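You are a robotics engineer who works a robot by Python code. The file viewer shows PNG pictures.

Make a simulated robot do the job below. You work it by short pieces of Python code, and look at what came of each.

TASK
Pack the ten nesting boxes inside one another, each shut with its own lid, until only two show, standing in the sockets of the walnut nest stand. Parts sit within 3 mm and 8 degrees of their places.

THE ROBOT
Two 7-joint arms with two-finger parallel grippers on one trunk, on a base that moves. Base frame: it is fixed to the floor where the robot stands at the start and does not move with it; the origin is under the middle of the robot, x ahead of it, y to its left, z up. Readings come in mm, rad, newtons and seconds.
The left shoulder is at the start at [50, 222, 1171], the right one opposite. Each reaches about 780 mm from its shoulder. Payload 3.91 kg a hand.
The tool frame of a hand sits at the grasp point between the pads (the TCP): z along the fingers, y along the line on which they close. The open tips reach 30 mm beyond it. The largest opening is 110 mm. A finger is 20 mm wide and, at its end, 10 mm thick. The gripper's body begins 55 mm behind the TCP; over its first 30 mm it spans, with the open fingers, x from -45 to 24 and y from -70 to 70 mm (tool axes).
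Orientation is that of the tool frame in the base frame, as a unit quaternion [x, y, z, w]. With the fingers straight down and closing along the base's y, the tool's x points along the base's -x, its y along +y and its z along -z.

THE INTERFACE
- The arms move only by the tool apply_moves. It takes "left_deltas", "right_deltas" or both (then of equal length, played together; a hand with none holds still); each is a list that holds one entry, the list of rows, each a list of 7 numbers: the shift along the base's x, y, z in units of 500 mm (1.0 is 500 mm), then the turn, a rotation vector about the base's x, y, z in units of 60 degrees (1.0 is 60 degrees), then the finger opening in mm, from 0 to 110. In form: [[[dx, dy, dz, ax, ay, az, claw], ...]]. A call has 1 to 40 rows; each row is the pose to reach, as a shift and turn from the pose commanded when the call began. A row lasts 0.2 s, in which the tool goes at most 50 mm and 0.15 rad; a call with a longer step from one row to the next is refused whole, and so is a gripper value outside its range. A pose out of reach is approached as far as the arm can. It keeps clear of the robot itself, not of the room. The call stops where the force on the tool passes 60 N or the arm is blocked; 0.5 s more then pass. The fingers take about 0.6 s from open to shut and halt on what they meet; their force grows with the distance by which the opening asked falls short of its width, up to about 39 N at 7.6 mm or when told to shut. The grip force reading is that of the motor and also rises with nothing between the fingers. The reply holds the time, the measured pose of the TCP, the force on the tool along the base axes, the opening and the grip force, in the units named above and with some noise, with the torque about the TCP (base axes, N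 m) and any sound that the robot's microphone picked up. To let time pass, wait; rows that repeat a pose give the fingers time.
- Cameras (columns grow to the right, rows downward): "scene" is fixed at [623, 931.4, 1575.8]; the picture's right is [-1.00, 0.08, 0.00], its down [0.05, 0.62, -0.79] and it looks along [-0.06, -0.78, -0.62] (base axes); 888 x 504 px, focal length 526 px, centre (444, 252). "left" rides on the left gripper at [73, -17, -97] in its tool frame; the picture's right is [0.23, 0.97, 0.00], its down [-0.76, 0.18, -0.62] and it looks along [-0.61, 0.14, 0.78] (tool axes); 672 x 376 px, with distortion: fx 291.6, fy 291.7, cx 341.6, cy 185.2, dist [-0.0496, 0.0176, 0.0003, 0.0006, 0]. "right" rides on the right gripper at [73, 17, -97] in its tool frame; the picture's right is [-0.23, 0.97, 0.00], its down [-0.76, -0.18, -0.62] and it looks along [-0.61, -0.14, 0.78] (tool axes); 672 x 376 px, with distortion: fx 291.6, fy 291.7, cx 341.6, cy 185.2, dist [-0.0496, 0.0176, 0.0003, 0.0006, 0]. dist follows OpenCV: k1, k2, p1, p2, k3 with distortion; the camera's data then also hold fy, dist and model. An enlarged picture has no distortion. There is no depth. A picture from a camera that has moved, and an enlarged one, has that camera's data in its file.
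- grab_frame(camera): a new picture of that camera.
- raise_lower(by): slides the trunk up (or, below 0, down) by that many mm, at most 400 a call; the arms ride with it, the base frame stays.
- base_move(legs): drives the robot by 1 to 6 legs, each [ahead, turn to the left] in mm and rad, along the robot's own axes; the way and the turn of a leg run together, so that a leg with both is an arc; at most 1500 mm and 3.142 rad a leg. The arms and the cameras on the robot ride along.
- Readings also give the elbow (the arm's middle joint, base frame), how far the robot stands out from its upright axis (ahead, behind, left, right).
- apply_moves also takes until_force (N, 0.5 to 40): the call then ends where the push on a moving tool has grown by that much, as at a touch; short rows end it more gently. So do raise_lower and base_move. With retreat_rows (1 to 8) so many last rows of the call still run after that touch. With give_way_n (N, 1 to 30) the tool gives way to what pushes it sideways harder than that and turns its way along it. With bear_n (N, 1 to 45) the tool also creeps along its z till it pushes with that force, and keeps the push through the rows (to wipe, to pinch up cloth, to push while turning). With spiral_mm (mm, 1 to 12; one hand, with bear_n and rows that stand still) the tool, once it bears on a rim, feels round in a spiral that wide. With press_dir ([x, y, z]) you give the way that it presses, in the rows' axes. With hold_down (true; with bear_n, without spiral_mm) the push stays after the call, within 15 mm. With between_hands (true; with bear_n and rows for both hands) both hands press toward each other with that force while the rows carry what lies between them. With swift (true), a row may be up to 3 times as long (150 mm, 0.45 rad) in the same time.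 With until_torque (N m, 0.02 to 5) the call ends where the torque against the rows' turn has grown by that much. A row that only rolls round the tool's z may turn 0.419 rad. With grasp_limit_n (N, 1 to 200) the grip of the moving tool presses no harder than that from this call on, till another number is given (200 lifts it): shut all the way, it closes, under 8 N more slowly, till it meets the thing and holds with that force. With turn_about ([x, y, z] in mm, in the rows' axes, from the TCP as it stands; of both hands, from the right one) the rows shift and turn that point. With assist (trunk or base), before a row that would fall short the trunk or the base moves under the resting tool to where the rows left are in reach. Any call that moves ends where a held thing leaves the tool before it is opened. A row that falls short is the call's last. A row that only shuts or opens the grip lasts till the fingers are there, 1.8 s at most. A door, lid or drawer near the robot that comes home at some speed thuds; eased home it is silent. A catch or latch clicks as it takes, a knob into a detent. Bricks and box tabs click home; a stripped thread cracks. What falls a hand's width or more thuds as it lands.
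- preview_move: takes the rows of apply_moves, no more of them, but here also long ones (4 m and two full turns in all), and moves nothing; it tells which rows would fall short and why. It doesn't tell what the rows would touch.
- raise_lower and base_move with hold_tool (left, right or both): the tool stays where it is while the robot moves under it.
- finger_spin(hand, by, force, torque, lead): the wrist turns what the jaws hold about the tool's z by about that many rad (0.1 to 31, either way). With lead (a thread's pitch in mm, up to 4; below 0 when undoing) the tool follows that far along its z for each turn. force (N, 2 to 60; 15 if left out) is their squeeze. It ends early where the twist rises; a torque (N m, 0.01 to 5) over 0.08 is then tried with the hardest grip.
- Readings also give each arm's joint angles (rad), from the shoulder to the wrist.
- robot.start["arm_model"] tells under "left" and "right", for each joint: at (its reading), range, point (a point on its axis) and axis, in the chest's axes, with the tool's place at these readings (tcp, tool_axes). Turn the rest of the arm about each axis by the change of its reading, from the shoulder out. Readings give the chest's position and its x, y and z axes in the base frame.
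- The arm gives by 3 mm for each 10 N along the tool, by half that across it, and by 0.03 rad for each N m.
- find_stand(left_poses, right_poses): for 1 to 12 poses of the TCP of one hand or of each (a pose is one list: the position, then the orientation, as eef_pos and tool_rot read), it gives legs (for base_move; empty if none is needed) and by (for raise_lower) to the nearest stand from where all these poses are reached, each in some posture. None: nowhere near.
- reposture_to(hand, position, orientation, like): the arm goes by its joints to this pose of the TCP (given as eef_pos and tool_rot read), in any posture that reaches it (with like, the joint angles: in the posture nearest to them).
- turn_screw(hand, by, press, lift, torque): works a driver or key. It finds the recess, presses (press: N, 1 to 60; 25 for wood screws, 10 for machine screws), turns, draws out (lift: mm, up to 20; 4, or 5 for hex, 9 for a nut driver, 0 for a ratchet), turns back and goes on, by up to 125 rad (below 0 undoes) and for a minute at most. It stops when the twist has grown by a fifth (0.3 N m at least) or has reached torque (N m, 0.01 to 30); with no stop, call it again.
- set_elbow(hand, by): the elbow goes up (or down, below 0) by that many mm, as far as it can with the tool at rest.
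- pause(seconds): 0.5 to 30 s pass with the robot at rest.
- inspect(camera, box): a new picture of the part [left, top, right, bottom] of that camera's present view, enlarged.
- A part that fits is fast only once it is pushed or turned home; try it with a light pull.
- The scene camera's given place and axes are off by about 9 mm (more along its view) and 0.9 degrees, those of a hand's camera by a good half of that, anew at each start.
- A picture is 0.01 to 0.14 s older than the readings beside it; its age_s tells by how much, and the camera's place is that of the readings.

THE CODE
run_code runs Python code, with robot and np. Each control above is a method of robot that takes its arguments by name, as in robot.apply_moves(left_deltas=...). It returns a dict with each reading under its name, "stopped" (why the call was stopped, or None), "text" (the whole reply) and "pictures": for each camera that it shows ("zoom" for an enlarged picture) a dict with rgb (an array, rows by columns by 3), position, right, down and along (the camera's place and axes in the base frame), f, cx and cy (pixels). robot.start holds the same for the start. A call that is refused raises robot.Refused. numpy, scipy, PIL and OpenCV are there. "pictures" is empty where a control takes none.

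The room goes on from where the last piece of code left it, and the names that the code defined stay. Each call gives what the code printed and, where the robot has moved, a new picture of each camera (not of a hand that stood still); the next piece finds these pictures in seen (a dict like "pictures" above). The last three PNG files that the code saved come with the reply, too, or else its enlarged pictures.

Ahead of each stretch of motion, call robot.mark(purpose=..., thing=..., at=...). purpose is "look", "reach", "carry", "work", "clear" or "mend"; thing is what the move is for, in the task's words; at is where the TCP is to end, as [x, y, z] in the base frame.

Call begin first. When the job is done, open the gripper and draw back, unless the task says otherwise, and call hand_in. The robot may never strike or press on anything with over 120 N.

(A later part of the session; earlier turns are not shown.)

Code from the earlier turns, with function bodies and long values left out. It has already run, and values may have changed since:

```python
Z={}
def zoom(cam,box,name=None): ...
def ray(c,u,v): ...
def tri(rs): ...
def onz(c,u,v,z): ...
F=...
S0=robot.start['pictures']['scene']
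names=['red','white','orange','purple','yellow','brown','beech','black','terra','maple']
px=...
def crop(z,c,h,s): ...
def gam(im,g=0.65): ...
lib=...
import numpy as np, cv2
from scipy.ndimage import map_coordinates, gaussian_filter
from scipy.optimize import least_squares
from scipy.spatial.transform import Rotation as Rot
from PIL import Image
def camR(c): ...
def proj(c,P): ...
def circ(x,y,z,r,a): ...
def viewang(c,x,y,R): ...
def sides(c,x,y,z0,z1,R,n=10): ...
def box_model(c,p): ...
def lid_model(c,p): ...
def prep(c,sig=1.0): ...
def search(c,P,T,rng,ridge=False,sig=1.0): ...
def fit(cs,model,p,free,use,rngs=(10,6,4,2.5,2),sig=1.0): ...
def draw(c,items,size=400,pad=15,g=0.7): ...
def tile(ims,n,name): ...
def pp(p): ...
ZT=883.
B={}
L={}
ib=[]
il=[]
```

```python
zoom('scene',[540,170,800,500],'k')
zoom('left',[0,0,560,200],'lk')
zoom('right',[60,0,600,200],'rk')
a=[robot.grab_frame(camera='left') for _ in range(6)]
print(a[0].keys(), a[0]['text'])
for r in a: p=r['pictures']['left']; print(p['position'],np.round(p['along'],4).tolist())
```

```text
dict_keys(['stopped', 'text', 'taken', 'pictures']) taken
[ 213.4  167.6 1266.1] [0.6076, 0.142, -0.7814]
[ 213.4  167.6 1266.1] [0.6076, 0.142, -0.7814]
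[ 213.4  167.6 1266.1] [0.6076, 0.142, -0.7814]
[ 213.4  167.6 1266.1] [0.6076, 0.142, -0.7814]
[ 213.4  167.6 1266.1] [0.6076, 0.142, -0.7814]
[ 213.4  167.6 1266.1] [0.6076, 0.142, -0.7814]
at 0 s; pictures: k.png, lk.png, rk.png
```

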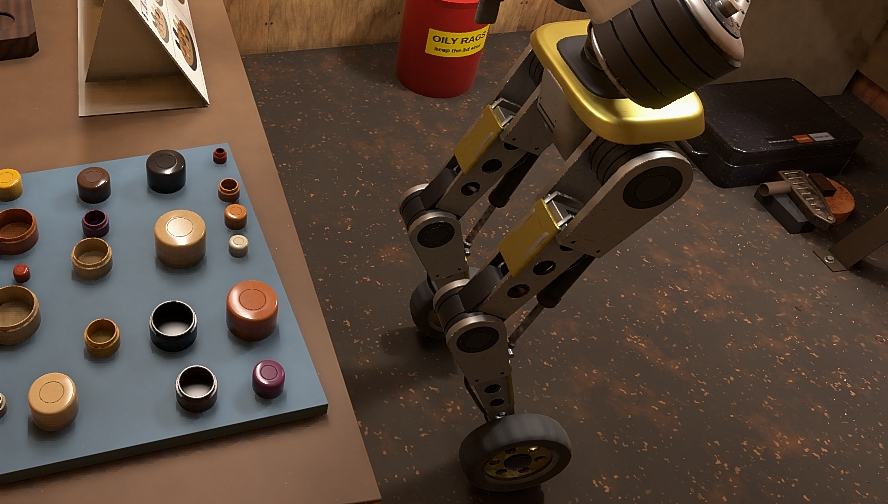

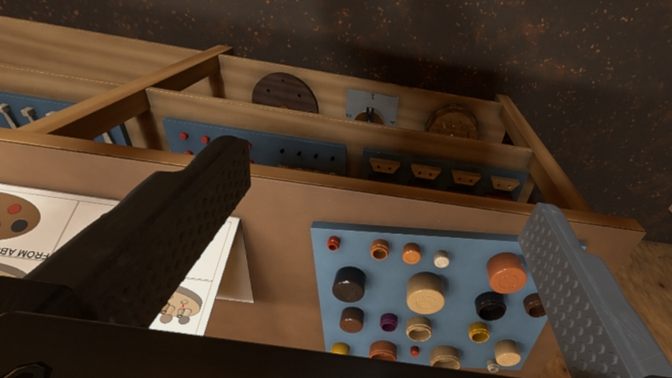

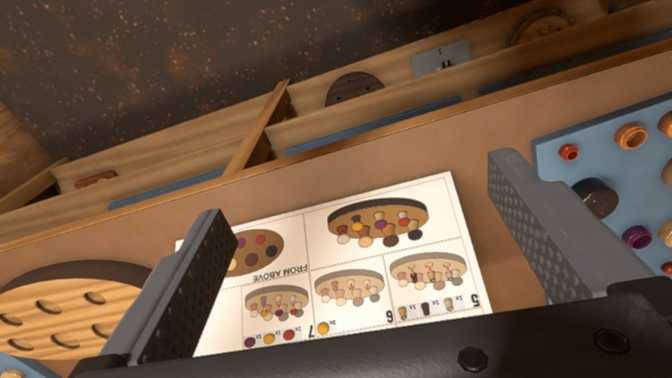

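```python
def sym(c,a,b):
    o,d=ray(c,*a); o2,d2=ray(c,*b); m=np.array([1,-1,1]); return tri([(o,d),(o2*m,d2*m)])
print('knee centre',sym(Z['k'],(470,318),(429,217)))
print('wheel',sym(Z['k'],(514,452),(447,305)))
print('leg foot',tri([ray(Z['lk'],224,45),ray(Z['rk'],284,79)]),onz(Z['lk'],224,45,0),onz(Z['lk'],500,94,0))
print('shelf corner',tri([ray(Z['lk'],147,88),ray(Z['rk'],266,126)]))
print('sign corner',tri([ray(Z['lk'],240,218),ray(Z['rk'],450,171),ray(Z['k'],208,103)]))
print('edge',onz(Z['lk'],0,140,867),onz(Z['lk'],300,182,867),onz(Z['lk'],645,232,867),onz(Z['rk'],0,240,867))
zoom('scene',[300,50,480,250],'sg')
zoom('scene',[229,138,377,222],'st')
AM=robot.start['arm_model']
def fk(side,q):
    m=AM[side]; Rm=np.eye(3); t=np.zeros(3); pts=[]
    for i in range(7):
        p=np.array(m['point'][i]); pts.append(Rm@p+t)
        Ri=Rot.from_rotvec(np.array(m['axis'][i])*(q[i]-m['at'][i])).as_matrix()
        t=Rm@(p-Ri@p)+t; Rm=Rm@Ri
    return Rm@np.array(m['tcp'])+t, Rm@np.array(m['tool_axes']).T, np.array(pts)
def down(yaw): return Rot.from_euler('z',yaw,degrees=True)*Rot.from_quat([0,1,0,0])
def ik(side,base,pos,yaw,q0,ez=60):
    Rb=Rot.from_euler('z',base[2],degrees=True).as_matrix(); c=np.array([base[0],base[1],base[3]])
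    p=Rb.T@(np.array(pos)-c); Rt=Rb.T@down(yaw).as_matrix(); rg=np.array(AM[side]['range'])
    def f(q):
        a,Rr,pts=fk(side,q); return np.r_[a-p,200*Rot.from_matrix(Rr@Rt.T).as_rotvec(),0.01*(pts[3,2]-ez)]
    r=least_squares(f,q0,bounds=(rg[:,0]+.02,rg[:,1]-.02)); return r.x,np.linalg.norm(r.fun[:6]),(Rb@fk(side,r.x)[2].T).T+c
q0=robot.start['left_joint angles']
for base in [(215,-15,-15,1172),(225,-30,-16,1172)]:
    print(base)
    for t,D in (('B',B),('L',L)):
        for n in names:
            p=D[n]; q,e,pts=ik('left',base,[p['x'],p['y'],935],90,q0)
            if n in ('red','white','orange','beech','yellow','purple'): print(t,n,q,round(e,1),pts[3])
```

```text
knee centre (array([127.93, 118.2 , 503.03]), [0.5, 0.5])
wheel (array([  4.16, 176.28, 168.85]), [8.3, 8.3])
leg foot (array([ 556.31, -366.97,   49.17]), [5.4, 5.4]) [ 564.79 -390.33    0.  ] [500.4  564.03   0.  ]
shelf corner (array([ 549.75, -332.24,  512.1 ]), [3.8, 3.8])
sign corner (array([551.25,  -7.08, 874.85]), [2.3, 0.8, 2.7])
edge [ 498.58 -290.74  867.  ] [473.35  74.34 867.  ] [441.15 583.49 867.  ] [ 516.49 -671.02  867.  ]
(215, -15, -15, 1172)
B red [ 2.05  1.07 -2.32  2.44 -1.67  1.2  -0.01] 0.0 [ 525.7   394.91 1232.  ]
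B white [ 1.9   1.08 -2.55  0.76 -0.95  1.25 -1.81] 0.0 [ 529.61  396.99 1205.37]
B orange [ 2.29  1.45 -2.55  2.49 -1.73  1.35 -0.29] 0.0 [ 441.8   458.62 1190.86]
B purple [ 2.17  1.16 -2.49  1.81 -1.42  1.18 -0.79] 0.0 [ 501.72  416.06 1232.  ]
B yellow [-0.25  1.81 -0.15  1.6  -1.34  1.17 -1.31] 0.0 [ 430.06  457.62 1232.  ]
B beech [ 2.25  1.3  -2.55  1.75 -1.45  1.24 -0.96] 0.0 [ 472.89  439.26 1216.93]
L red [ 2.05  1.04 -2.49  1.34 -1.2   1.17 -1.2 ] 0.0 [ 530.07  390.52 1232.  ]
L white [ 0.81  1.9  -1.15  2.4  -1.65  1.2  -0.74] 0.0 [ 345.55  477.77 1232.  ]
L orange [ 0.37  1.81 -0.7   2.47 -1.68  1.2  -0.52] 0.0 [ 390.01  470.51 1232.  ]
L purple [ 1.15  2.14 -1.54  1.97 -1.48  1.18 -1.49] 0.0 [ 261.75  472.79 1232.  ]
L yellow [ 1.89  0.71 -2.33  1.24 -1.14  1.16 -0.97] 0.0 [ 587.66  305.55 1232.  ]
L beech [ 2.19  1.37 -2.55  1.15 -1.31  1.29 -1.62] 0.0 [ 460.36  448.82 1199.46]
(225, -30, -16, 1172)
B red [ 2.14  1.16 -2.42  2.49 -1.69  1.21 -0.03] 1.7 [ 521.59  394.55 1229.98]
B white [ 1.94  1.15 -2.55  0.79 -1.    1.26 -1.83] 0.0 [ 530.85  391.82 1204.05]
B orange [ 1.31  1.6  -1.55  2.49 -1.73  1.43 -0.39] 7.2 [ 426.68  453.36 1169.67]
B purple [ 2.25  1.27 -2.55  1.86 -1.47  1.22 -0.81] 0.0 [ 496.22  415.14 1222.39]
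B yellow [ 0.06  1.8  -0.46  1.61 -1.34  1.17 -1.36] 0.0 [ 428.22  446.44 1232.  ]
B beech [ 2.31  1.42 -2.55  1.79 -1.52  1.32 -0.98] 0.0 [ 464.64  436.91 1196.75]
L red [ 2.12  1.12 -2.55  1.39 -1.23  1.17 -1.21] 0.0 [ 528.86  388.04 1230.88]
L white [ 0.99  1.99 -1.34  2.42 -1.66  1.2  -0.82] 0.0 [ 331.76  461.93 1232.  ]
L orange [ 0.74  1.87 -1.08  2.49 -1.69  1.2  -0.59] 0.4 [ 374.37  459.33 1231.27]
L purple [ 1.18  2.2  -1.58  1.95 -1.47  1.18 -1.56] 0.0 [ 262.37  452.95 1232.  ]
L yellow [ 1.92  0.81 -2.33  1.32 -1.19  1.16 -0.95] 0.0 [ 590.49  310.21 1232.  ]
L beech [ 2.26  1.46 -2.55  1.16 -1.39  1.34 -1.65] 0.0 [ 458.58  440.47 1187.59]
at 0 s; pictures: sg.png, st.png
```

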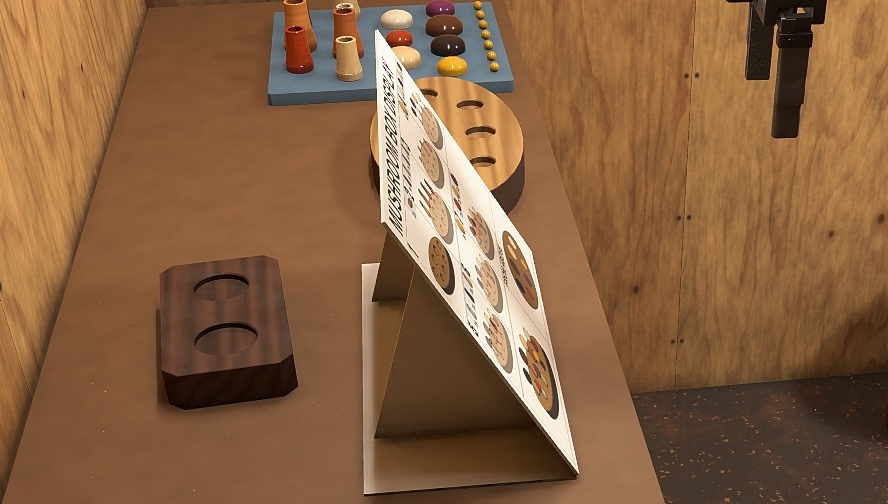

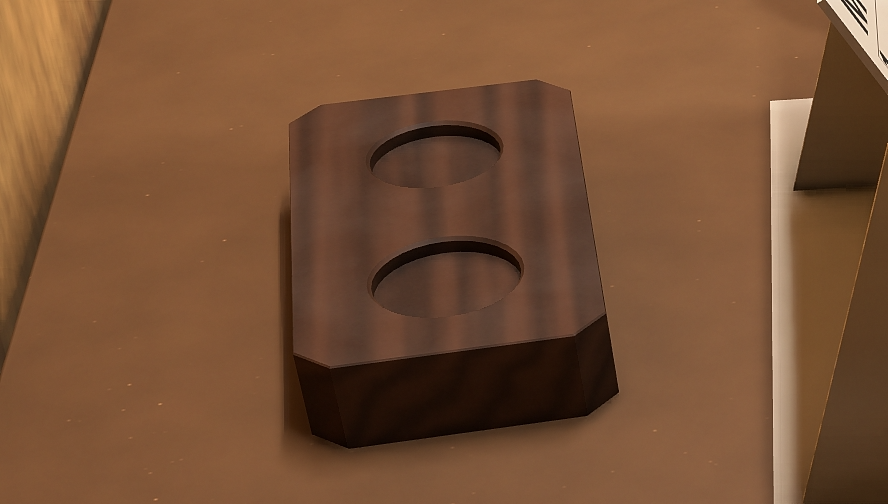

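```python
def ony(c,u,v,y):
    o,d=ray(c,u,v); return o+d*(y-o[1])/d[1]
pt=ony(Z['sg'],381,222,0); print('sign top',pt,onz(Z['sg'],376,30,pt[2]), onz(Z['sg'],535,250,872))
a=onz(Z['s4'],754,450,883); print('tray corner',a,ony(Z['s4'],752,481,a[1]))
a=onz(Z['st'],349,448,868); print(a,ony(Z['st'],331,367,a[1]))
a=onz(Z['st'],587,415,868); print(a,ony(Z['st'],575,335,a[1]))
def sock_model(c,p):
    x,y,z,R=p['x'],p['y'],p['z'],p['R']; a0,w=viewang(c,x,y,R); E={}
    E['rim']=circ(x,y,z,R+p['ch'],a0+np.linspace(0,2*np.pi,72,endpoint=False))
    E['ch']=circ(x,y,z-p['ch'],R,a0+np.pi+np.linspace(-1.5,1.5,30))
    E['floor']=circ(x,y,z-p['d'],R,a0+np.pi+np.linspace(-1.2,1.2,30))
    return E
SK=[];ims=[]
for uv,R in [((446,277),30.5),((436,155),28.3)]:
    P=onz(Z['st'],*uv,908)
    p=fit(Z['st'],sock_model,dict(x=P[0],y=P[1],z=908,R=R,ch=1.2,d=6),['x','y','R','ch','d'],['rim','ch','floor'],(3,2,2,1.5)); print(pp(p)); SK.append(p)
    ims.append(draw(Z['st'],[(sock_model,p,['rim','ch','floor'])],500))
for n in ['white','orange']:
    i=names.index(n); p=dict(L[n]); H=13.5+2.67*i; d=p['H']-H; p['H']=H; p['y']-=d*0.97; p['x']-=d*.12
    L[n]=fit(Z['sL'+n],lid_model,p,['x','y','R','H','rc','Rr'],['top','bot','side','ring'],(2,2,1.5)); print(pp(L[n]))
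tile(ims,2,'a.png')
zoom('scene',[480,10,580,115],'fg')
zoom('scene',[580,80,680,195],'fg2')
```

```text
sign top [ 701.81    0.   1126.69] [ 724.43 -437.45 1126.69] [ 568.26 -442.77  872.  ]
tray corner [474.38 496.13 883.  ] [473.49 496.13 866.8 ]
[ 917.58 -148.28  868.  ] [ 917.62 -148.28  906.26]
[ 824.84 -165.16  868.  ] [ 824.4  -165.16  906.05]
x=881.12 y=-212.77 z=908.00 R=29.94 ch=1.54 d=6.78 err=0.19 n=105.00
x=899.53 y=-317.61 z=908.00 R=27.69 ch=1.54 d=6.83 err=0.14 n=105.00
x=540.24 y=290.79 z=883.00 R=11.23 H=16.17 rc=2.82 Rr=5.66 err=0.12 n=137.00
x=538.60 y=244.27 z=883.00 R=13.50 H=19.05 rc=2.79 Rr=6.82 err=0.12 n=142.00
at 0 s; pictures: a.png, fg.png, fg2.png
```

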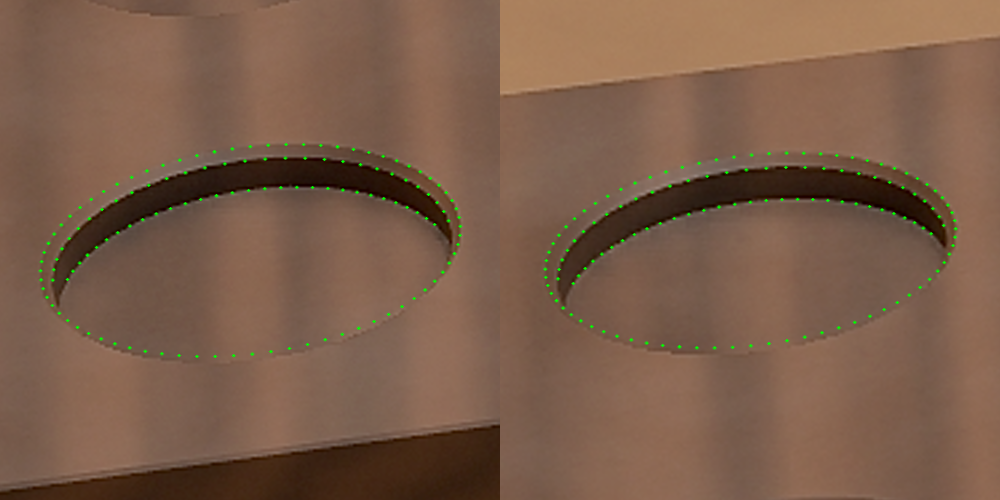

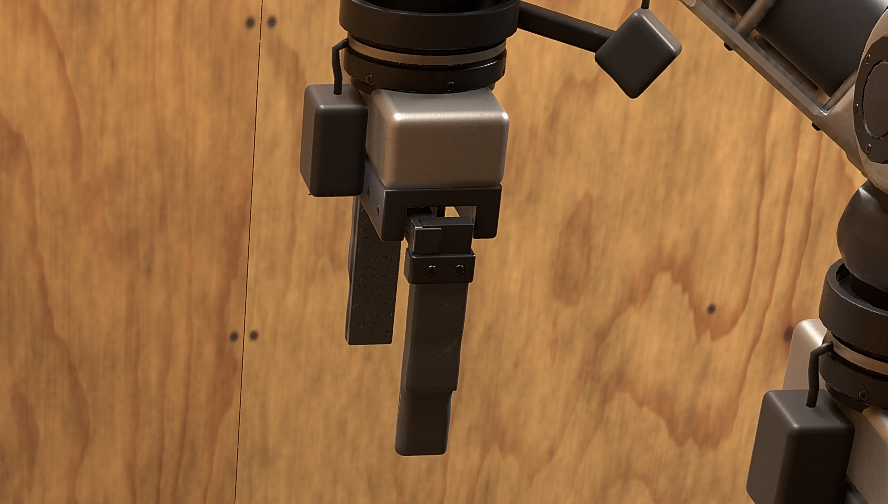

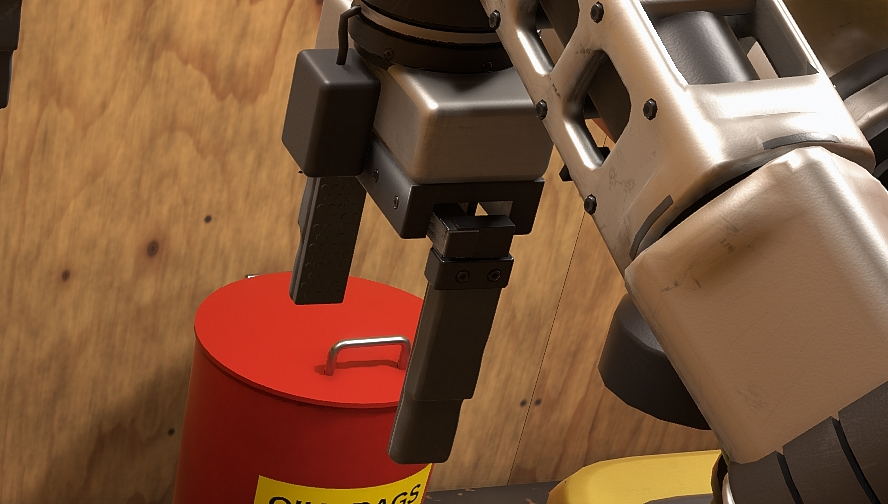

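```python
LOG=[]
def show(r,tag=''):
    global last
    last=r; LOG.append((tag,{k:v for k,v in r.items() if k!='pictures'}))
    Rm=Rot.from_quat(r['left_tool_rot']).as_matrix()
    print(tag,'t',r['time_s'],'stop',r['stopped'],'pos',r['left_eef_pos'],'tilt(mrad)',np.round(Rm[:2,2]*1e3,1),'yaw',round(np.degrees(np.arctan2(-Rm[1,0],-Rm[0,0])),1),'F',r['left_force'],'T',r['left_ft_torque'],'open',r['left_opening'],'grip',r['left_grasp_force'],{k:v for k,v in r.items() if k not in robot.start})
def rounded(pts,rad):
    pts=[np.array(p,float) for p in pts]; out=[pts[0]]
    for i in range(1,len(pts)-1):
        a,b,c=pts[i-1:i+2]; la,lc=np.linalg.norm(a-b),np.linalg.norm(c-b)
        ra=min(rad,la*(0.5 if i>1 else 0.7)); rc=min(rad,lc*(0.5 if i<len(pts)-2 else 0.9))
        p0=b+(a-b)/la*ra; p2=b+(c-b)/lc*rc
        out+=[(1-t)**2*p0+2*t*(1-t)*b+t*t*p2 for t in np.linspace(0,1,15)]
    out.append(pts[-1]); return np.array(out)
def rows_for(rel,rv=(0,0,0),op=0,op0=None,step=44,rad=45,nmin=3,turn=(0,1)):
    P=rounded([np.zeros(3)]+list(rel),rad); s=np.r_[0,np.cumsum(np.linalg.norm(np.diff(P,axis=0),axis=1))]; rv=np.array(rv,float)
    n=nmin
    while True:
        t=np.arange(0,n+1)/n; k=min(0.5,2.5/n); v=np.minimum(1,np.minimum((t[1:]+t[:-1])/2,1-(t[1:]+t[:-1])/2)/k); e=np.r_[0,np.cumsum(v)]/v.sum()
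        er=np.clip((t-turn[0])/(turn[1]-turn[0]),0,1)
        if np.diff(e).max()*s[-1]<=step and np.diff(er).max()*np.linalg.norm(rv)<=0.145: break
        n+=1
    rows=[]
    for j in range(1,n+1):
        p=[np.interp(e[j]*s[-1],s,P[:,a]) for a in range(3)]
        o=op if op0 is None or t[j]>0.3 else op0
        rows.append([float(x) for x in np.r_[np.array(p)/500,rv*er[j]/np.radians(60),o]])
    return rows
def pos(): return np.array(last['left_eef_pos'],float)
def rot(): return Rot.from_quat(last['left_tool_rot'])
def go(pts,yaw=None,op=0,tag='go',prev=False,extra={},**k):
    rv=(down(yaw)*rot().inv()).as_rotvec() if yaw is not None else np.zeros(3)
    rows=rows_for([np.array(p,float)-pos() for p in pts],rv,op,**k)
    if prev: print(len(rows),robot.preview_move(left_deltas=[rows])['text']); return
    r=robot.apply_moves(left_deltas=[rows],**extra); show(r,tag); return r
p=L['white']
robot.mark(purpose='reach',thing='lid of the white nesting box',at=[p['x'],p['y'],920])
r=robot.base_move(legs=[[250,0]]); show(r,'drive'); print(r['text'])
go([[p['x'],p['y'],1010],[p['x'],p['y'],962]],90,33,prev=True)
```

```text
drive t 6.2 stop stopped in leg 1: the robot was blocked (the scanner: something stands in the base's way); the commanded pose is now the measured one pos [524.5, 187.4, 1168.5] tilt(mrad) [ 0. -2.] yaw 0.3 F [-0.2, 0.8, -0.2] T [0.04, -0.02, -0.03] open 110.1 grip 0.2 {'stops so far': 1, 'stopped in leg 1': "the robot was blocked (the scanner: something stands in the base's way); the commanded pose is now the measured one"}
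time_s: 6.2
left_eef_pos: [524.5, 187.4, 1168.5]
left_tool_rot: [-0.003, 1.0, -0.001, 0.0]
left_force: [-0.2, 0.8, -0.2]
left_ft_torque: [0.04, -0.02, -0.03]
left_opening: 110.1
left_grasp_force: 0.2
left_joint angles: [1.894, 0.906, -1.176, 2.19, -0.997, 1.948, -1.702]
left_elbow: [472.9, 449.1, 1241.2]
right_eef_pos: [631.4, -96.0, 1182.1]
right_tool_rot: [0.0, 1.0, -0.001, 0.0]
right_force: [0.4, -0.5, -0.5]
right_ft_torque: [0.02, -0.02, 0.03]
right_opening: 109.8
right_grasp_force: 0.1
right_joint angles: [2.225, 0.52, -1.726, 1.702, -0.99, 1.676, -1.972]
right_elbow: [503.6, -349.5, 1331.6]
trunk travel left (down, up): [-413.0, 69.0]
robot x, y, heading: [237.5, 4.2, 0.003]
stands out: [437.0, 293.0, 512.0, 416.0]
chest position: [237.6, 1.1, 1170.4]
chest axes: [[1.0, 0.003, 0.0], [-0.003, 1.0, 0.0], [0.0, 0.0, 1.0]]
stops so far: 1
stopped in leg 1: the robot was blocked (the scanner: something stands in the base's way); the commanded pose is now the measured one
11 every row is in reach
at 6 s; pictures: scene, right, left
```

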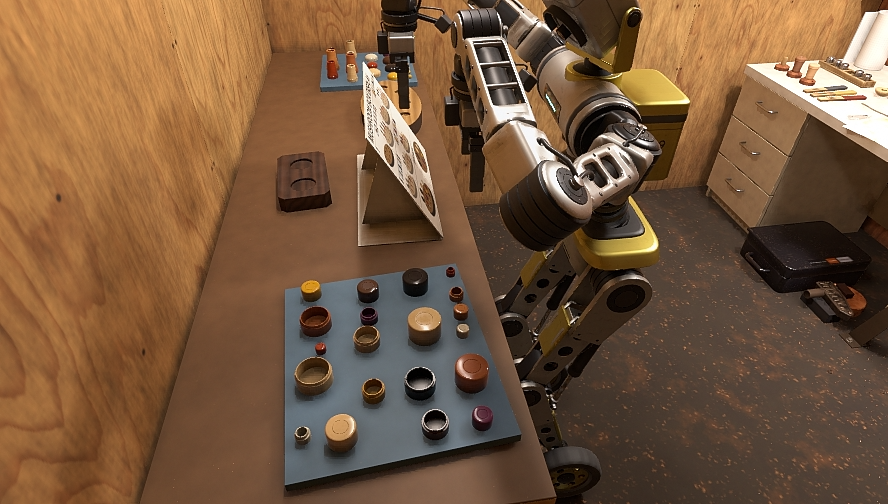

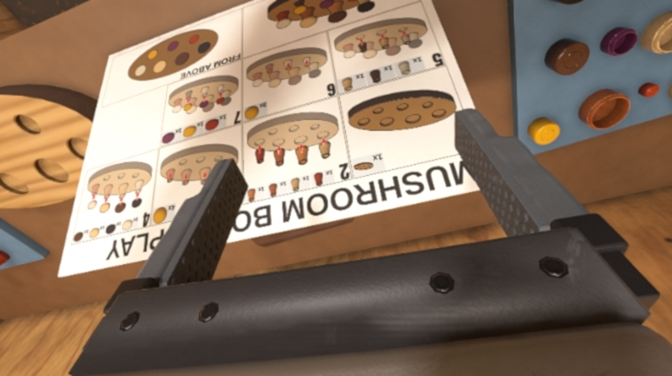

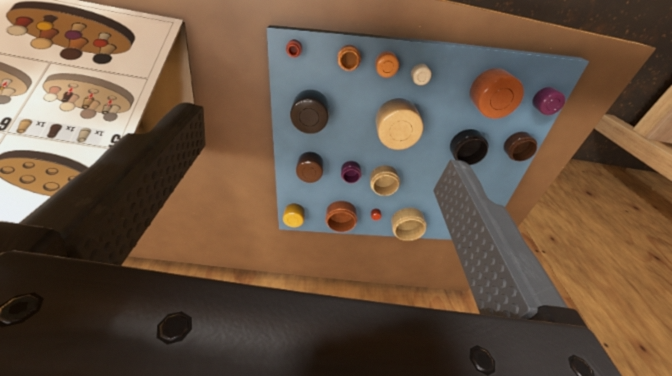

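```python
lib2=r'''
def dims(t,n):
    i=names.index(n); R=9+2.25*i
    if t=='B': return dict(R=R+0.03,wi=3.53,wn=2.3,hs=10.15+1.22*i,hn=5.5,hf=1.6)
    return dict(R=R,H=13.5+2.66*i,rc=2.8,Rr=R*0.506)
def hgt(p): return p['H'] if 'H' in p else (p['hs']+p['hn'] if 'hs' in p else 0)
def mod(p): return lid_model if 'H' in p else (box_model if 'hs' in p else sock_model)
def uses(p): return ['top','bot','side','ring'] if 'H' in p else (['in','bot','side','sh'] if 'hs' in p else ['rim','ch','floor'])
# nominal hand camera in tool frame
_c=robot.start['pictures']['left']
CT=np.array([73.,-17,-97])
_al=np.array([-0.6074,0.1420,0.7816]); _al/=np.linalg.norm(_al); _r=np.array([_al[1],-_al[0],0]); _r/=np.linalg.norm(_r); RCT=np.array([_r,np.cross(_al,_r),_al])
def toolpose(c):
    c=c.get('raw',c); Rm=camR(c).T@RCT; return c['position']-Rm@CT,Rm
def corr(c,e):
    c=c.get('raw',c); R=camR(c); d=dict(c); d['raw']=c
    d['position']=c['position']+R.T@e[:3]; R2=Rot.from_rotvec(e[3:]).as_matrix().T@R
    d['right'],d['down'],d['along']=R2; return d
def mkvis(c,cyls,tp=None,op=None):
    o=c['position']; boxes=[]
    if tp is not None:
        for s in (-1,1):
            for (x,y0,y1,z0,z1) in [(11.5,op/2-0.8,op/2+11.5,0,31),(13,op/2-0.8,op/2+19,-55,4)]:
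                boxes.append((np.array([-x,min(s*y0,s*y1),z0]),np.array([x,max(s*y0,s*y1),z1])))
        boxes.append((np.array([-26,-72,-90]),np.array([26,72,-53]))); boxes.append((np.array([-47,-36,-200]),np.array([36,36,-64])))
    def vis(P):
        ok=np.ones(len(P),bool); D=o-P
        for (x,y,z0,z1,R) in cyls:
            t0=((z0-P[:,2])/D[:,2]).clip(0,1); t1=((z1-P[:,2])/D[:,2]).clip(0,1); q=P[:,:2]-[x,y]
            t=np.clip(-(q*D[:,:2]).sum(1)/(D[:,:2]**2).sum(1),t0,t1)
            ok&=~((t1>t0)&(np.linalg.norm(q+t[:,None]*D[:,:2],axis=1)<R))
        if boxes:
            Pt=(P-tp[0])@tp[1]; Dt=D@tp[1]+1e-9
            for lo,hi in boxes:
                a=(lo-Pt)/Dt; b=(hi-Pt)/Dt; ok&=~(np.minimum(a,b).max(1).clip(0)<np.maximum(a,b).min(1).clip(max=1))
        return ok*1.0
    return vis
def coarse(c,p,use,rng):
    im=prep(c,2.0); gy,gx=np.gradient(im,axis=(1,2)); E=mod(p)(c,p); use=[k for k in use if k!='ring']
    P=np.vstack([E[k][0] for k in use]); T=np.vstack([E[k][1] for k in use]); v=c['vis'](P)>0; P,T=P[v],T[v]
    u=proj(c,P); t=proj(c,P+.05*T)-u; t/=np.linalg.norm(t,axis=1)[:,None]; m=rng+5; H,W=im.shape[1:]
    gx=np.pad(gx,((0,0),(m,m),(m,m))); gy=np.pad(gy,((0,0),(m,m),(m,m))); S=np.zeros((2*rng+1,2*rng+1))
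    for (a,b),(tx,ty) in zip(np.round(u).astype(int),t):
        if not(0<=a<W and 0<=b<H): continue
        sl=(slice(None),slice(b+m-rng,b+m+rng+1),slice(a+m-rng,a+m+rng+1))
        S+=np.clip(np.linalg.norm(gx[sl]*ty-gy[sl]*tx,axis=0)-1.5*np.linalg.norm(gx[sl]*tx+gy[sl]*ty,axis=0),0,0.012)
    j,i=np.unravel_index(S.argmax(),S.shape); P0=np.array([p['x'],p['y'],p['z']+hgt(p)/2]); u0=proj(c,P0)[0]+0.5+[i-rng,j-rng]
    q=dict(p); q['x'],q['y']=onz(c,*u0,P0[2])[:2]; return q
def shot(cam,ps,marg=4):
    full=corr(robot.grab_frame(camera=cam)['pictures'][cam],CAL[cam]); H,W=full['rgb'].shape[:2]
    a=np.linspace(0,6.28,16); U=np.vstack([proj(full,circ(p['x'],p['y'],p['z']+h,p['R']+marg,a)[0]) for p in ps for h in (-1,hgt(p)+1)])
    lo,hi=U.min(0),U.max(0); ce=(lo+hi)/2
    if not(8<ce[0]<W-8 and 8<ce[1]<H-8): return None
    h=max(H/6,hi[1]-lo[1],(hi[0]-lo[0])*H/W); w=max(h,hi[0]-lo[0])
    return corr(zoom(cam,[max(0,ce[0]-w/2),max(0,ce[1]-h/2),min(W,ce[0]+w/2),min(H,ce[1]+h/2)]),CAL[cam])
def cyl(p,m=0.7): return (p['x'],p['y'],p['z']-m,p['z']+hgt(p)+m,p['R']+m)
def meas(cam,key,crs=0,free=('x','y','z'),p=None,c=None,occ=(),use=None,sig=None,rngs=None):
    p=dict(W_[key] if p is None else p); p.pop('obs',None)
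    if c is None: c=shot(cam,[p],4+crs)
    if c is None: return None
    c=dict(c); tp=toolpose(robot.grab_frame(camera='left')['pictures']['left']) if cam!='left' else toolpose(c)
    c['vis']=mkvis(c,[cyl(q) for k,q in W_.items() if k!=key]+[cyl(q) for q in occ],tp,last['left_opening'])
    use=use or uses(p); E=mod(p)(c,p); fr=np.concatenate([c['vis'](E[k][0]) for k in use]).mean()
    if fr<0.15: return None
    sc=c['f']/np.linalg.norm(c['position']-[p['x'],p['y'],p['z']])
    if crs: p=coarse(c,p,use,int(crs*sc))
    sig=sig or (1.0 if cam=='scene' else 1.3)
    p=fit(c,mod(p),p,['x','y'],use,rngs or (5,3),sig); p=fit(c,mod(p),p,list(free),use,(4,3,2,2),sig); p['vis']=fr
    return p,c,use
def camobs(p,c): return camR(c)@(np.array([p['x'],p['y'],p['z']+0.7*hgt(p)])-c['position'])
def survey(cam,keys,crs,name='a.png',minvis=0.6):
    ims=[];V=dict(cam=cam,obs={})
    for k in keys:
        m=meas(cam,k,crs)
        if m is None or m[0]['vis']<minvis: continue
        p,c,use=m; V['raw']={a:c['raw'][a] for a in ('position','right','down','along')}
        good=p['err']<0.6 and p['n']>0.55*p['vis']*(144 if k[0]=='L' else 168)
        if good: V['obs'][k]=camobs(p,c)
        print(k,np.array([p[a]-W_[k][a] for a in 'xyz']),'err %.2f n %d vis %.2f'%(p['err'],p['n'],p['vis']),good); ims.append(draw(c,[(mod(p),p,use)],240))
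    if ims: tile(ims,7,name)
    return V
def bundle(sp=0.5,sr=0.0015):
    keys=sorted({k for V in VIEWS for k in V['obs']}); hv=[i for i,V in enumerate(VIEWS) if V['cam']!='scene']
    def un(v): return {'scene':v[:6]*[1,1,1,1e-3,1e-3,1e-3],'left':v[6:12]*[1,1,1,1e-3,1e-3,1e-3]},v[12],v[13],dict(zip(keys,v[14:14+2*len(keys)].reshape(-1,2))),dict(zip(hv,v[14+2*len(keys):].reshape(-1,6)*[1,1,1,1e-3,1e-3,1e-3]))
    def res(v,pr=False):
        cal,zt,sc,xy,pv=un(v); out=[cal['scene']/[5,5,8,.01,.01,.01],cal['left']/[3,3,4,.006,.006,.006],[sc/1.0]]
        for i,V in enumerate(VIEWS):
            c=corr(V['raw'],cal[V['cam']]); o=c['position']; R=camR(c)
            if i in pv:
                t=toolpose(V['raw'])[0]; dR=Rot.from_rotvec(pv[i][3:]).as_matrix(); o=t+dR@(o-t)+pv[i][:3]; R=R@dR.T; out.append(pv[i]/[sp,sp,sp,sr,sr,sr])
            ks=list(V['obs']); Q=np.array([V['obs'][k] for k in ks]); P=(np.array([[*xy[k],zt+0.7*hgt(dims(k[0],k[1:].rstrip("'")))] for k in ks])-o)@R.T
            d=np.linalg.norm(Q,axis=1)[:,None]; dp=np.linalg.norm(P,axis=1)[:,None]; lat=(P/dp-Q/d)*d; dep=(dp/d-1)*100-sc
            out+=[(lat/0.1).ravel(),(dep/0.6).ravel()]
            if pr: print(i,V['cam'],len(ks),'lat rms %.2f max %.2f dep%% %.2f+-%.2f'%(np.sqrt((lat**2).sum(1).mean()),np.linalg.norm(lat,axis=1).max(),dep.mean(),dep.std()),pv[i]*[1,1,1,1e3,1e3,1e3] if i in pv else '')
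        return np.concatenate(out)
    v=np.r_[np.zeros(12),883,0,np.ravel([[W0[k.rstrip("'")]['x'],W0[k.rstrip("'")]['y']] for k in keys]),np.zeros(6*len(hv))]
    r=least_squares(res,v); r=least_squares(res,r.x,loss='soft_l1',f_scale=2); res(r.x,True)
    sd=np.sqrt(np.diag(np.linalg.inv(r.jac.T@r.jac))); print('scene',r.x[:6],sd[:6]); print('left',r.x[6:12],sd[6:12]); print('zt,scale',r.x[12:14],sd[12:14],'xy sd',sd[14:16])
    return un(r.x)
def adopt(b):
    global ZT
    CAL.update(b[0]); ZT=float(b[1])
    for k,xy in b[3].items():
        if k in W_ and k not in MOVED: W_[k].update(x=float(xy[0]),y=float(xy[1]),z=ZT)
'''
open('lib2.py','w').write(lib2); exec(lib2)
CAL={'scene':np.zeros(6),'left':np.zeros(6),'right':np.zeros(6)}; MOVED=set()
W_={t+n:dict(x=D[n]['x'],y=D[n]['y'],z=883.,**dims(t,n)) for t,D in (('B',B),('L',L)) for n in names}
import copy,time; W0=copy.deepcopy(W_)
print(toolpose(seen['left']), toolpose(robot.start['pictures']['left']))
t0=time.time()
V=dict(cam='scene',obs={},raw={a:S0[a] for a in ('position','right','down','along')})
for k in W_:
    p,c,use=meas('scene',k,c=corr(Z['s'+k],CAL['scene'])); V['obs'][k]=camobs(p,c)
VIEWS=[V]; print(time.time()-t0)
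VIEWS.append(survey('left',list(W_),8)); print(time.time()-t0)
```

```text
(array([ 523.94,  186.59, 1168.6 ]), array([[-1., -0., -0.],
       [-0.,  1., -0.],
       [ 0., -0., -1.]])) (array([ 286.43,  184.6 , 1169.12]), array([[-1., -0.,  0.],
       [-0.,  1., -0.],
       [-0., -0., -1.]]))
10.201563835144043
Bred [1.12 6.14 6.31] err 0.38 n 159 vis 1.00 True
Borange [1.17 4.05 7.27] err 0.39 n 159 vis 1.00 True
Bpurple [0.49 2.14 7.78] err 0.27 n 149 vis 1.00 True
Bbrown [ 2.5  -0.93  7.05] err 0.23 n 138 vis 1.00 True
Bbeech [1.55 1.06 6.8 ] err 0.26 n 158 vis 1.00 True
Bblack [ 2.13 -0.04  7.2 ] err 0.25 n 90 vis 0.70 True
Bterra [0.06 1.05 8.07] err 0.30 n 143 vis 1.00 True
Bmaple [ 2.83 -0.39  6.4 ] err 0.36 n 155 vis 1.00 True
Lred [ 7.86  2.24 -0.33] err 0.22 n 129 vis 1.00 True
Lwhite [1.92 2.09 4.65] err 0.27 n 138 vis 1.00 True
Lorange [2.11 2.94 3.31] err 0.26 n 122 vis 1.00 True
Lpurple [2.62 0.95 4.52] err 0.26 n 118 vis 1.00 True
Lyellow [1.46 1.85 5.29] err 0.31 n 93 vis 0.93 True
Lbrown [1.57 2.61 4.86] err 0.20 n 135 vis 1.00 True
Lblack [1.09 3.48 5.44] err 0.28 n 136 vis 1.00 True
Lterra [2.02 0.3  5.98] err 0.20 n 137 vis 1.00 True
Lmaple [1.41 1.03 6.66] err 0.32 n 142 vis 1.00 True
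35.0679726600647
at 6 s; pictures: a.png
```

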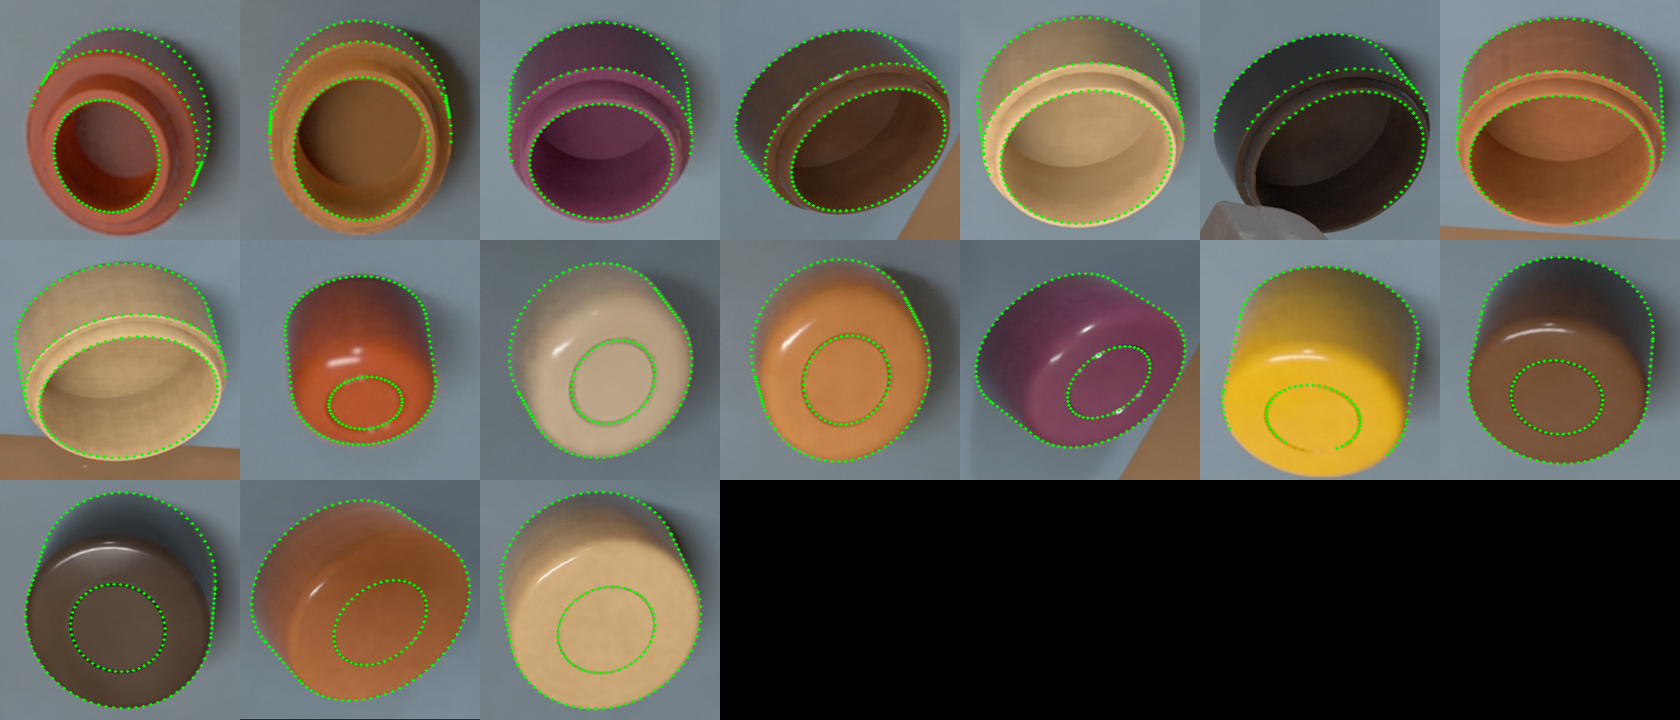

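```python
zoom('left',[140,90,252,153],'f110a'); zoom('left',[405,148,517,211],'f110b'); Z['f110']=seen['left']
V=dict(cam='left',obs={},raw={a:Z['l0'][a] for a in ('position','right','down','along')})
for k in ['Bred','Borange','Lorange','Lwhite','Lblack','Lmaple','Lterra','Lbrown','Bpurple','Bbeech','Byellow','Lred','Lbeech']:
    p,c,use=meas('left',k,8,c=corr(Z['l0'],CAL['left']),sig=0.8,free=('x','y'),p=dict(W_[k],z=886)); V['obs'][k]=camobs(p,c)
VIEWS.append(V)
b=bundle(); adopt(b)
p=W_['Lwhite']; print(pp(p))
go([[p['x'],p['y'],1010],[p['x'],p['y'],968]],90,33)
print(last['left_joint angles'],last['left_elbow'],last['chest position'])
```

```text
Traceback (most recent call last):
  File "code12", line 4, in <module>
    p,c,use=meas('left',k,8,c=corr(Z['l0'],CAL['left']),sig=0.8,free=('x','y'),p=dict(W_[k],z=886)); V['obs'][k]=camobs(p,c)
    ^^^^^^^
TypeError: cannot unpack non-iterable NoneType object
at 6 s; pictures: f110a.png, f110b.png
```

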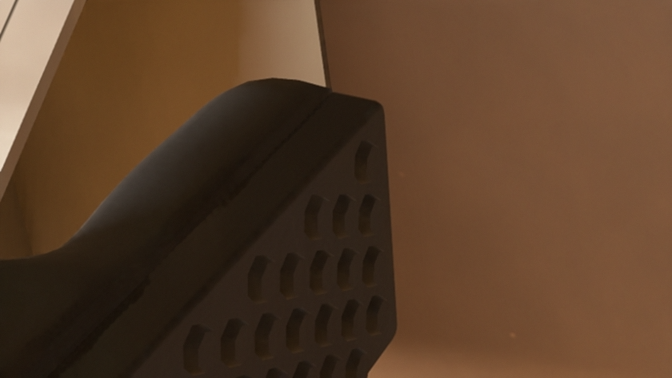

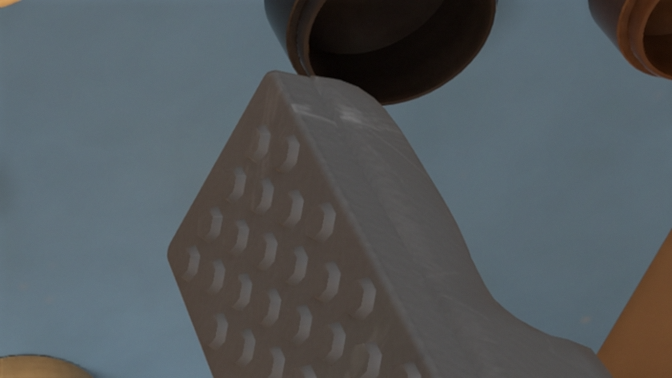

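```python
lib2=lib2.replace("np.array([36,36,-64])","np.array([24,36,-64])").replace("np.array([26,72,-53])","np.array([23,72,-54])"); exec(lib2)
V=dict(cam='left',obs={},raw={a:Z['l0'][a] for a in ('position','right','down','along')})
for k in ['Bred','Borange','Lorange','Lwhite','Lblack','Lmaple','Lterra','Lbrown','Bpurple','Bbeech','Byellow','Lred','Lbeech']:
    m=meas('left',k,8,c=corr(Z['l0'],CAL['left']),sig=0.8,free=('x','y'),p=dict(W_[k],z=886))
    if m: V['obs'][k]=camobs(m[0],m[1])
VIEWS.append(V)
b=bundle(); adopt(b)
p=W_['Lwhite']; print(pp(p))
assert abs(p['x']-541)<6 and abs(p['y']-292)<6
go([[p['x'],p['y'],1010],[p['x'],p['y'],968]],90,33)
print(last['left_joint angles'],last['left_elbow'],last['chest position'])
```

```text
0 scene 20 lat rms 0.20 max 0.46 dep% 0.14+-0.28 
1 left 17 lat rms 0.18 max 0.42 dep% 0.10+-0.55 [-0.13 -0.17  0.33 -0.86  1.73  0.88]
2 left 7 lat rms 0.20 max 0.31 dep% -0.79+-0.05 [ 0.14  0.2  -0.41  0.68 -1.45 -0.52]
scene [  0.72 -10.77  -4.82 -15.44  -2.37  -0.54] [3.47 3.92 4.04 0.97 2.58 2.09]
left [ 1.02 -1.19  4.7   4.43  2.4  -5.98] [2.89 2.83 4.14 1.73 2.1  2.69]
zt,scale [880.53   0.65] [4.05 0.34] xy sd [3.23 3.13]
x=541.56 y=294.31 z=880.53 R=11.25 H=16.16 rc=2.80 Rr=5.69
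go t 8.8 stop None pos [542.0, 293.9, 967.2] tilt(mrad) [-2.8 -2.8] yaw 89.8 F [-0.3, 0.1, 1.5] T [0.0, -0.04, -0.02] open 33.1 grip 0.0 {"left joints allow a turn about the tool's z of": [2.269, -3.491], 'stops so far': 1}
[1.581, 1.408, -1.642, 2.342, -1.611, 1.525, -0.642] [354.8, 512.5, 1171.9] [237.6, 1.1, 1170.5]
at 9 s; pictures: scene, left
```

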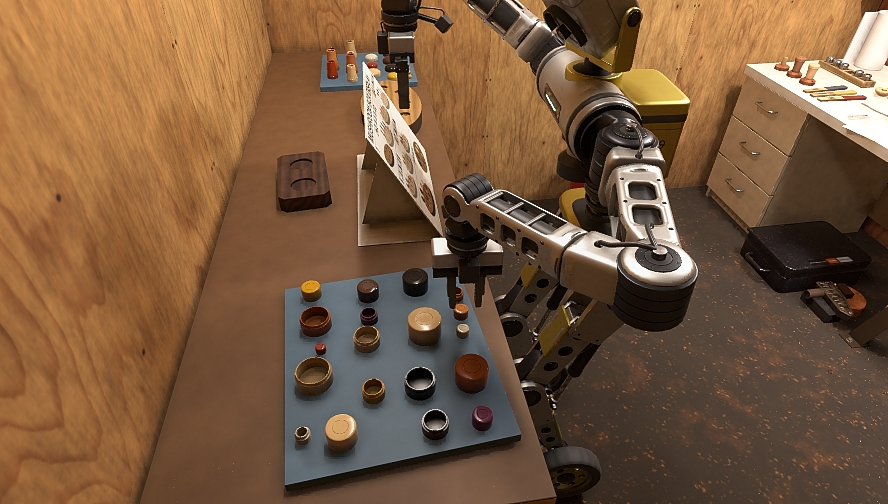

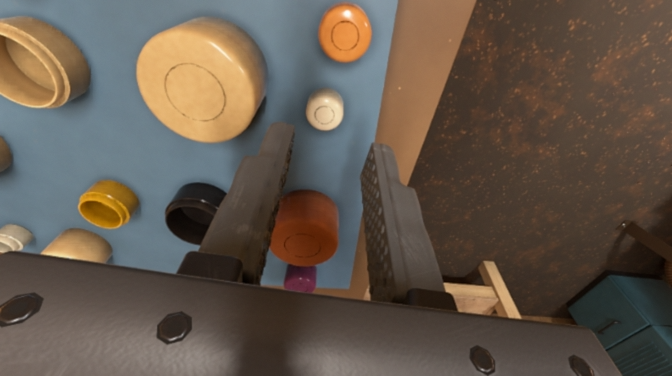

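```python
VIEWS.append(survey('left',list(W_),5,name='x.png'))
zoom('left',[262,110,410,194],'f33')
zoom('scene',[391,262,539,346],'fs33')
Z['f33full']=seen['left']
Image.fromarray(gam(cv2.resize(Z['f33']['rgb'],None,fx=2,fy=2,interpolation=cv2.INTER_CUBIC))).save('a.png')
Image.fromarray(gam(crop(Z['fs33'],(444,220),150,4),0.5)).save('b.png')
Image.fromarray(gam(np.hstack([Z['f110a']['rgb'],Z['f110b']['rgb']]),0.5)).save('c.png')
b=bundle()
```

```text
Byellow [3.83 3.51 1.53] err 0.75 n 44 vis 0.86 False
Bbeech [1.98 2.31 4.69] err 0.49 n 86 vis 1.00 False
Lwhite [ 2.37  6.95 -3.03] err 0.28 n 26 vis 1.00 False
Lorange [ 0.14  3.87 -0.06] err 0.40 n 18 vis 1.00 False
Lmaple [ 6.84  3.92 -0.02] err 0.32 n 141 vis 1.00 True
0 scene 20 lat rms 0.20 max 0.47 dep% 0.15+-0.28 
1 left 17 lat rms 0.18 max 0.42 dep% 0.11+-0.55 [-0.02 -0.14  0.24 -0.86  1.57  0.87]
2 left 7 lat rms 0.20 max 0.31 dep% -0.78+-0.06 [ 0.09  0.19 -0.43  0.61 -1.3  -0.53]
3 left 1 lat rms 0.00 max 0.00 dep% -0.36+-0.00 [-0.08 -0.04  0.11 -0.02 -0.03 -0.03]
scene [ -0.2   -6.25  -9.26 -15.48  -2.63  -0.71] [2.29 3.05 3.35 0.96 2.52 2.07]
left [ 5.92  0.2   7.13  4.59  2.6  -6.21] [0.74 2.28 2.87 1.63 2.09 2.65]
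zt,scale [879.01   0.74] [3.73 0.31] xy sd [0.97 1.03]
at 9 s; pictures: a.png, b.png, c.png
```

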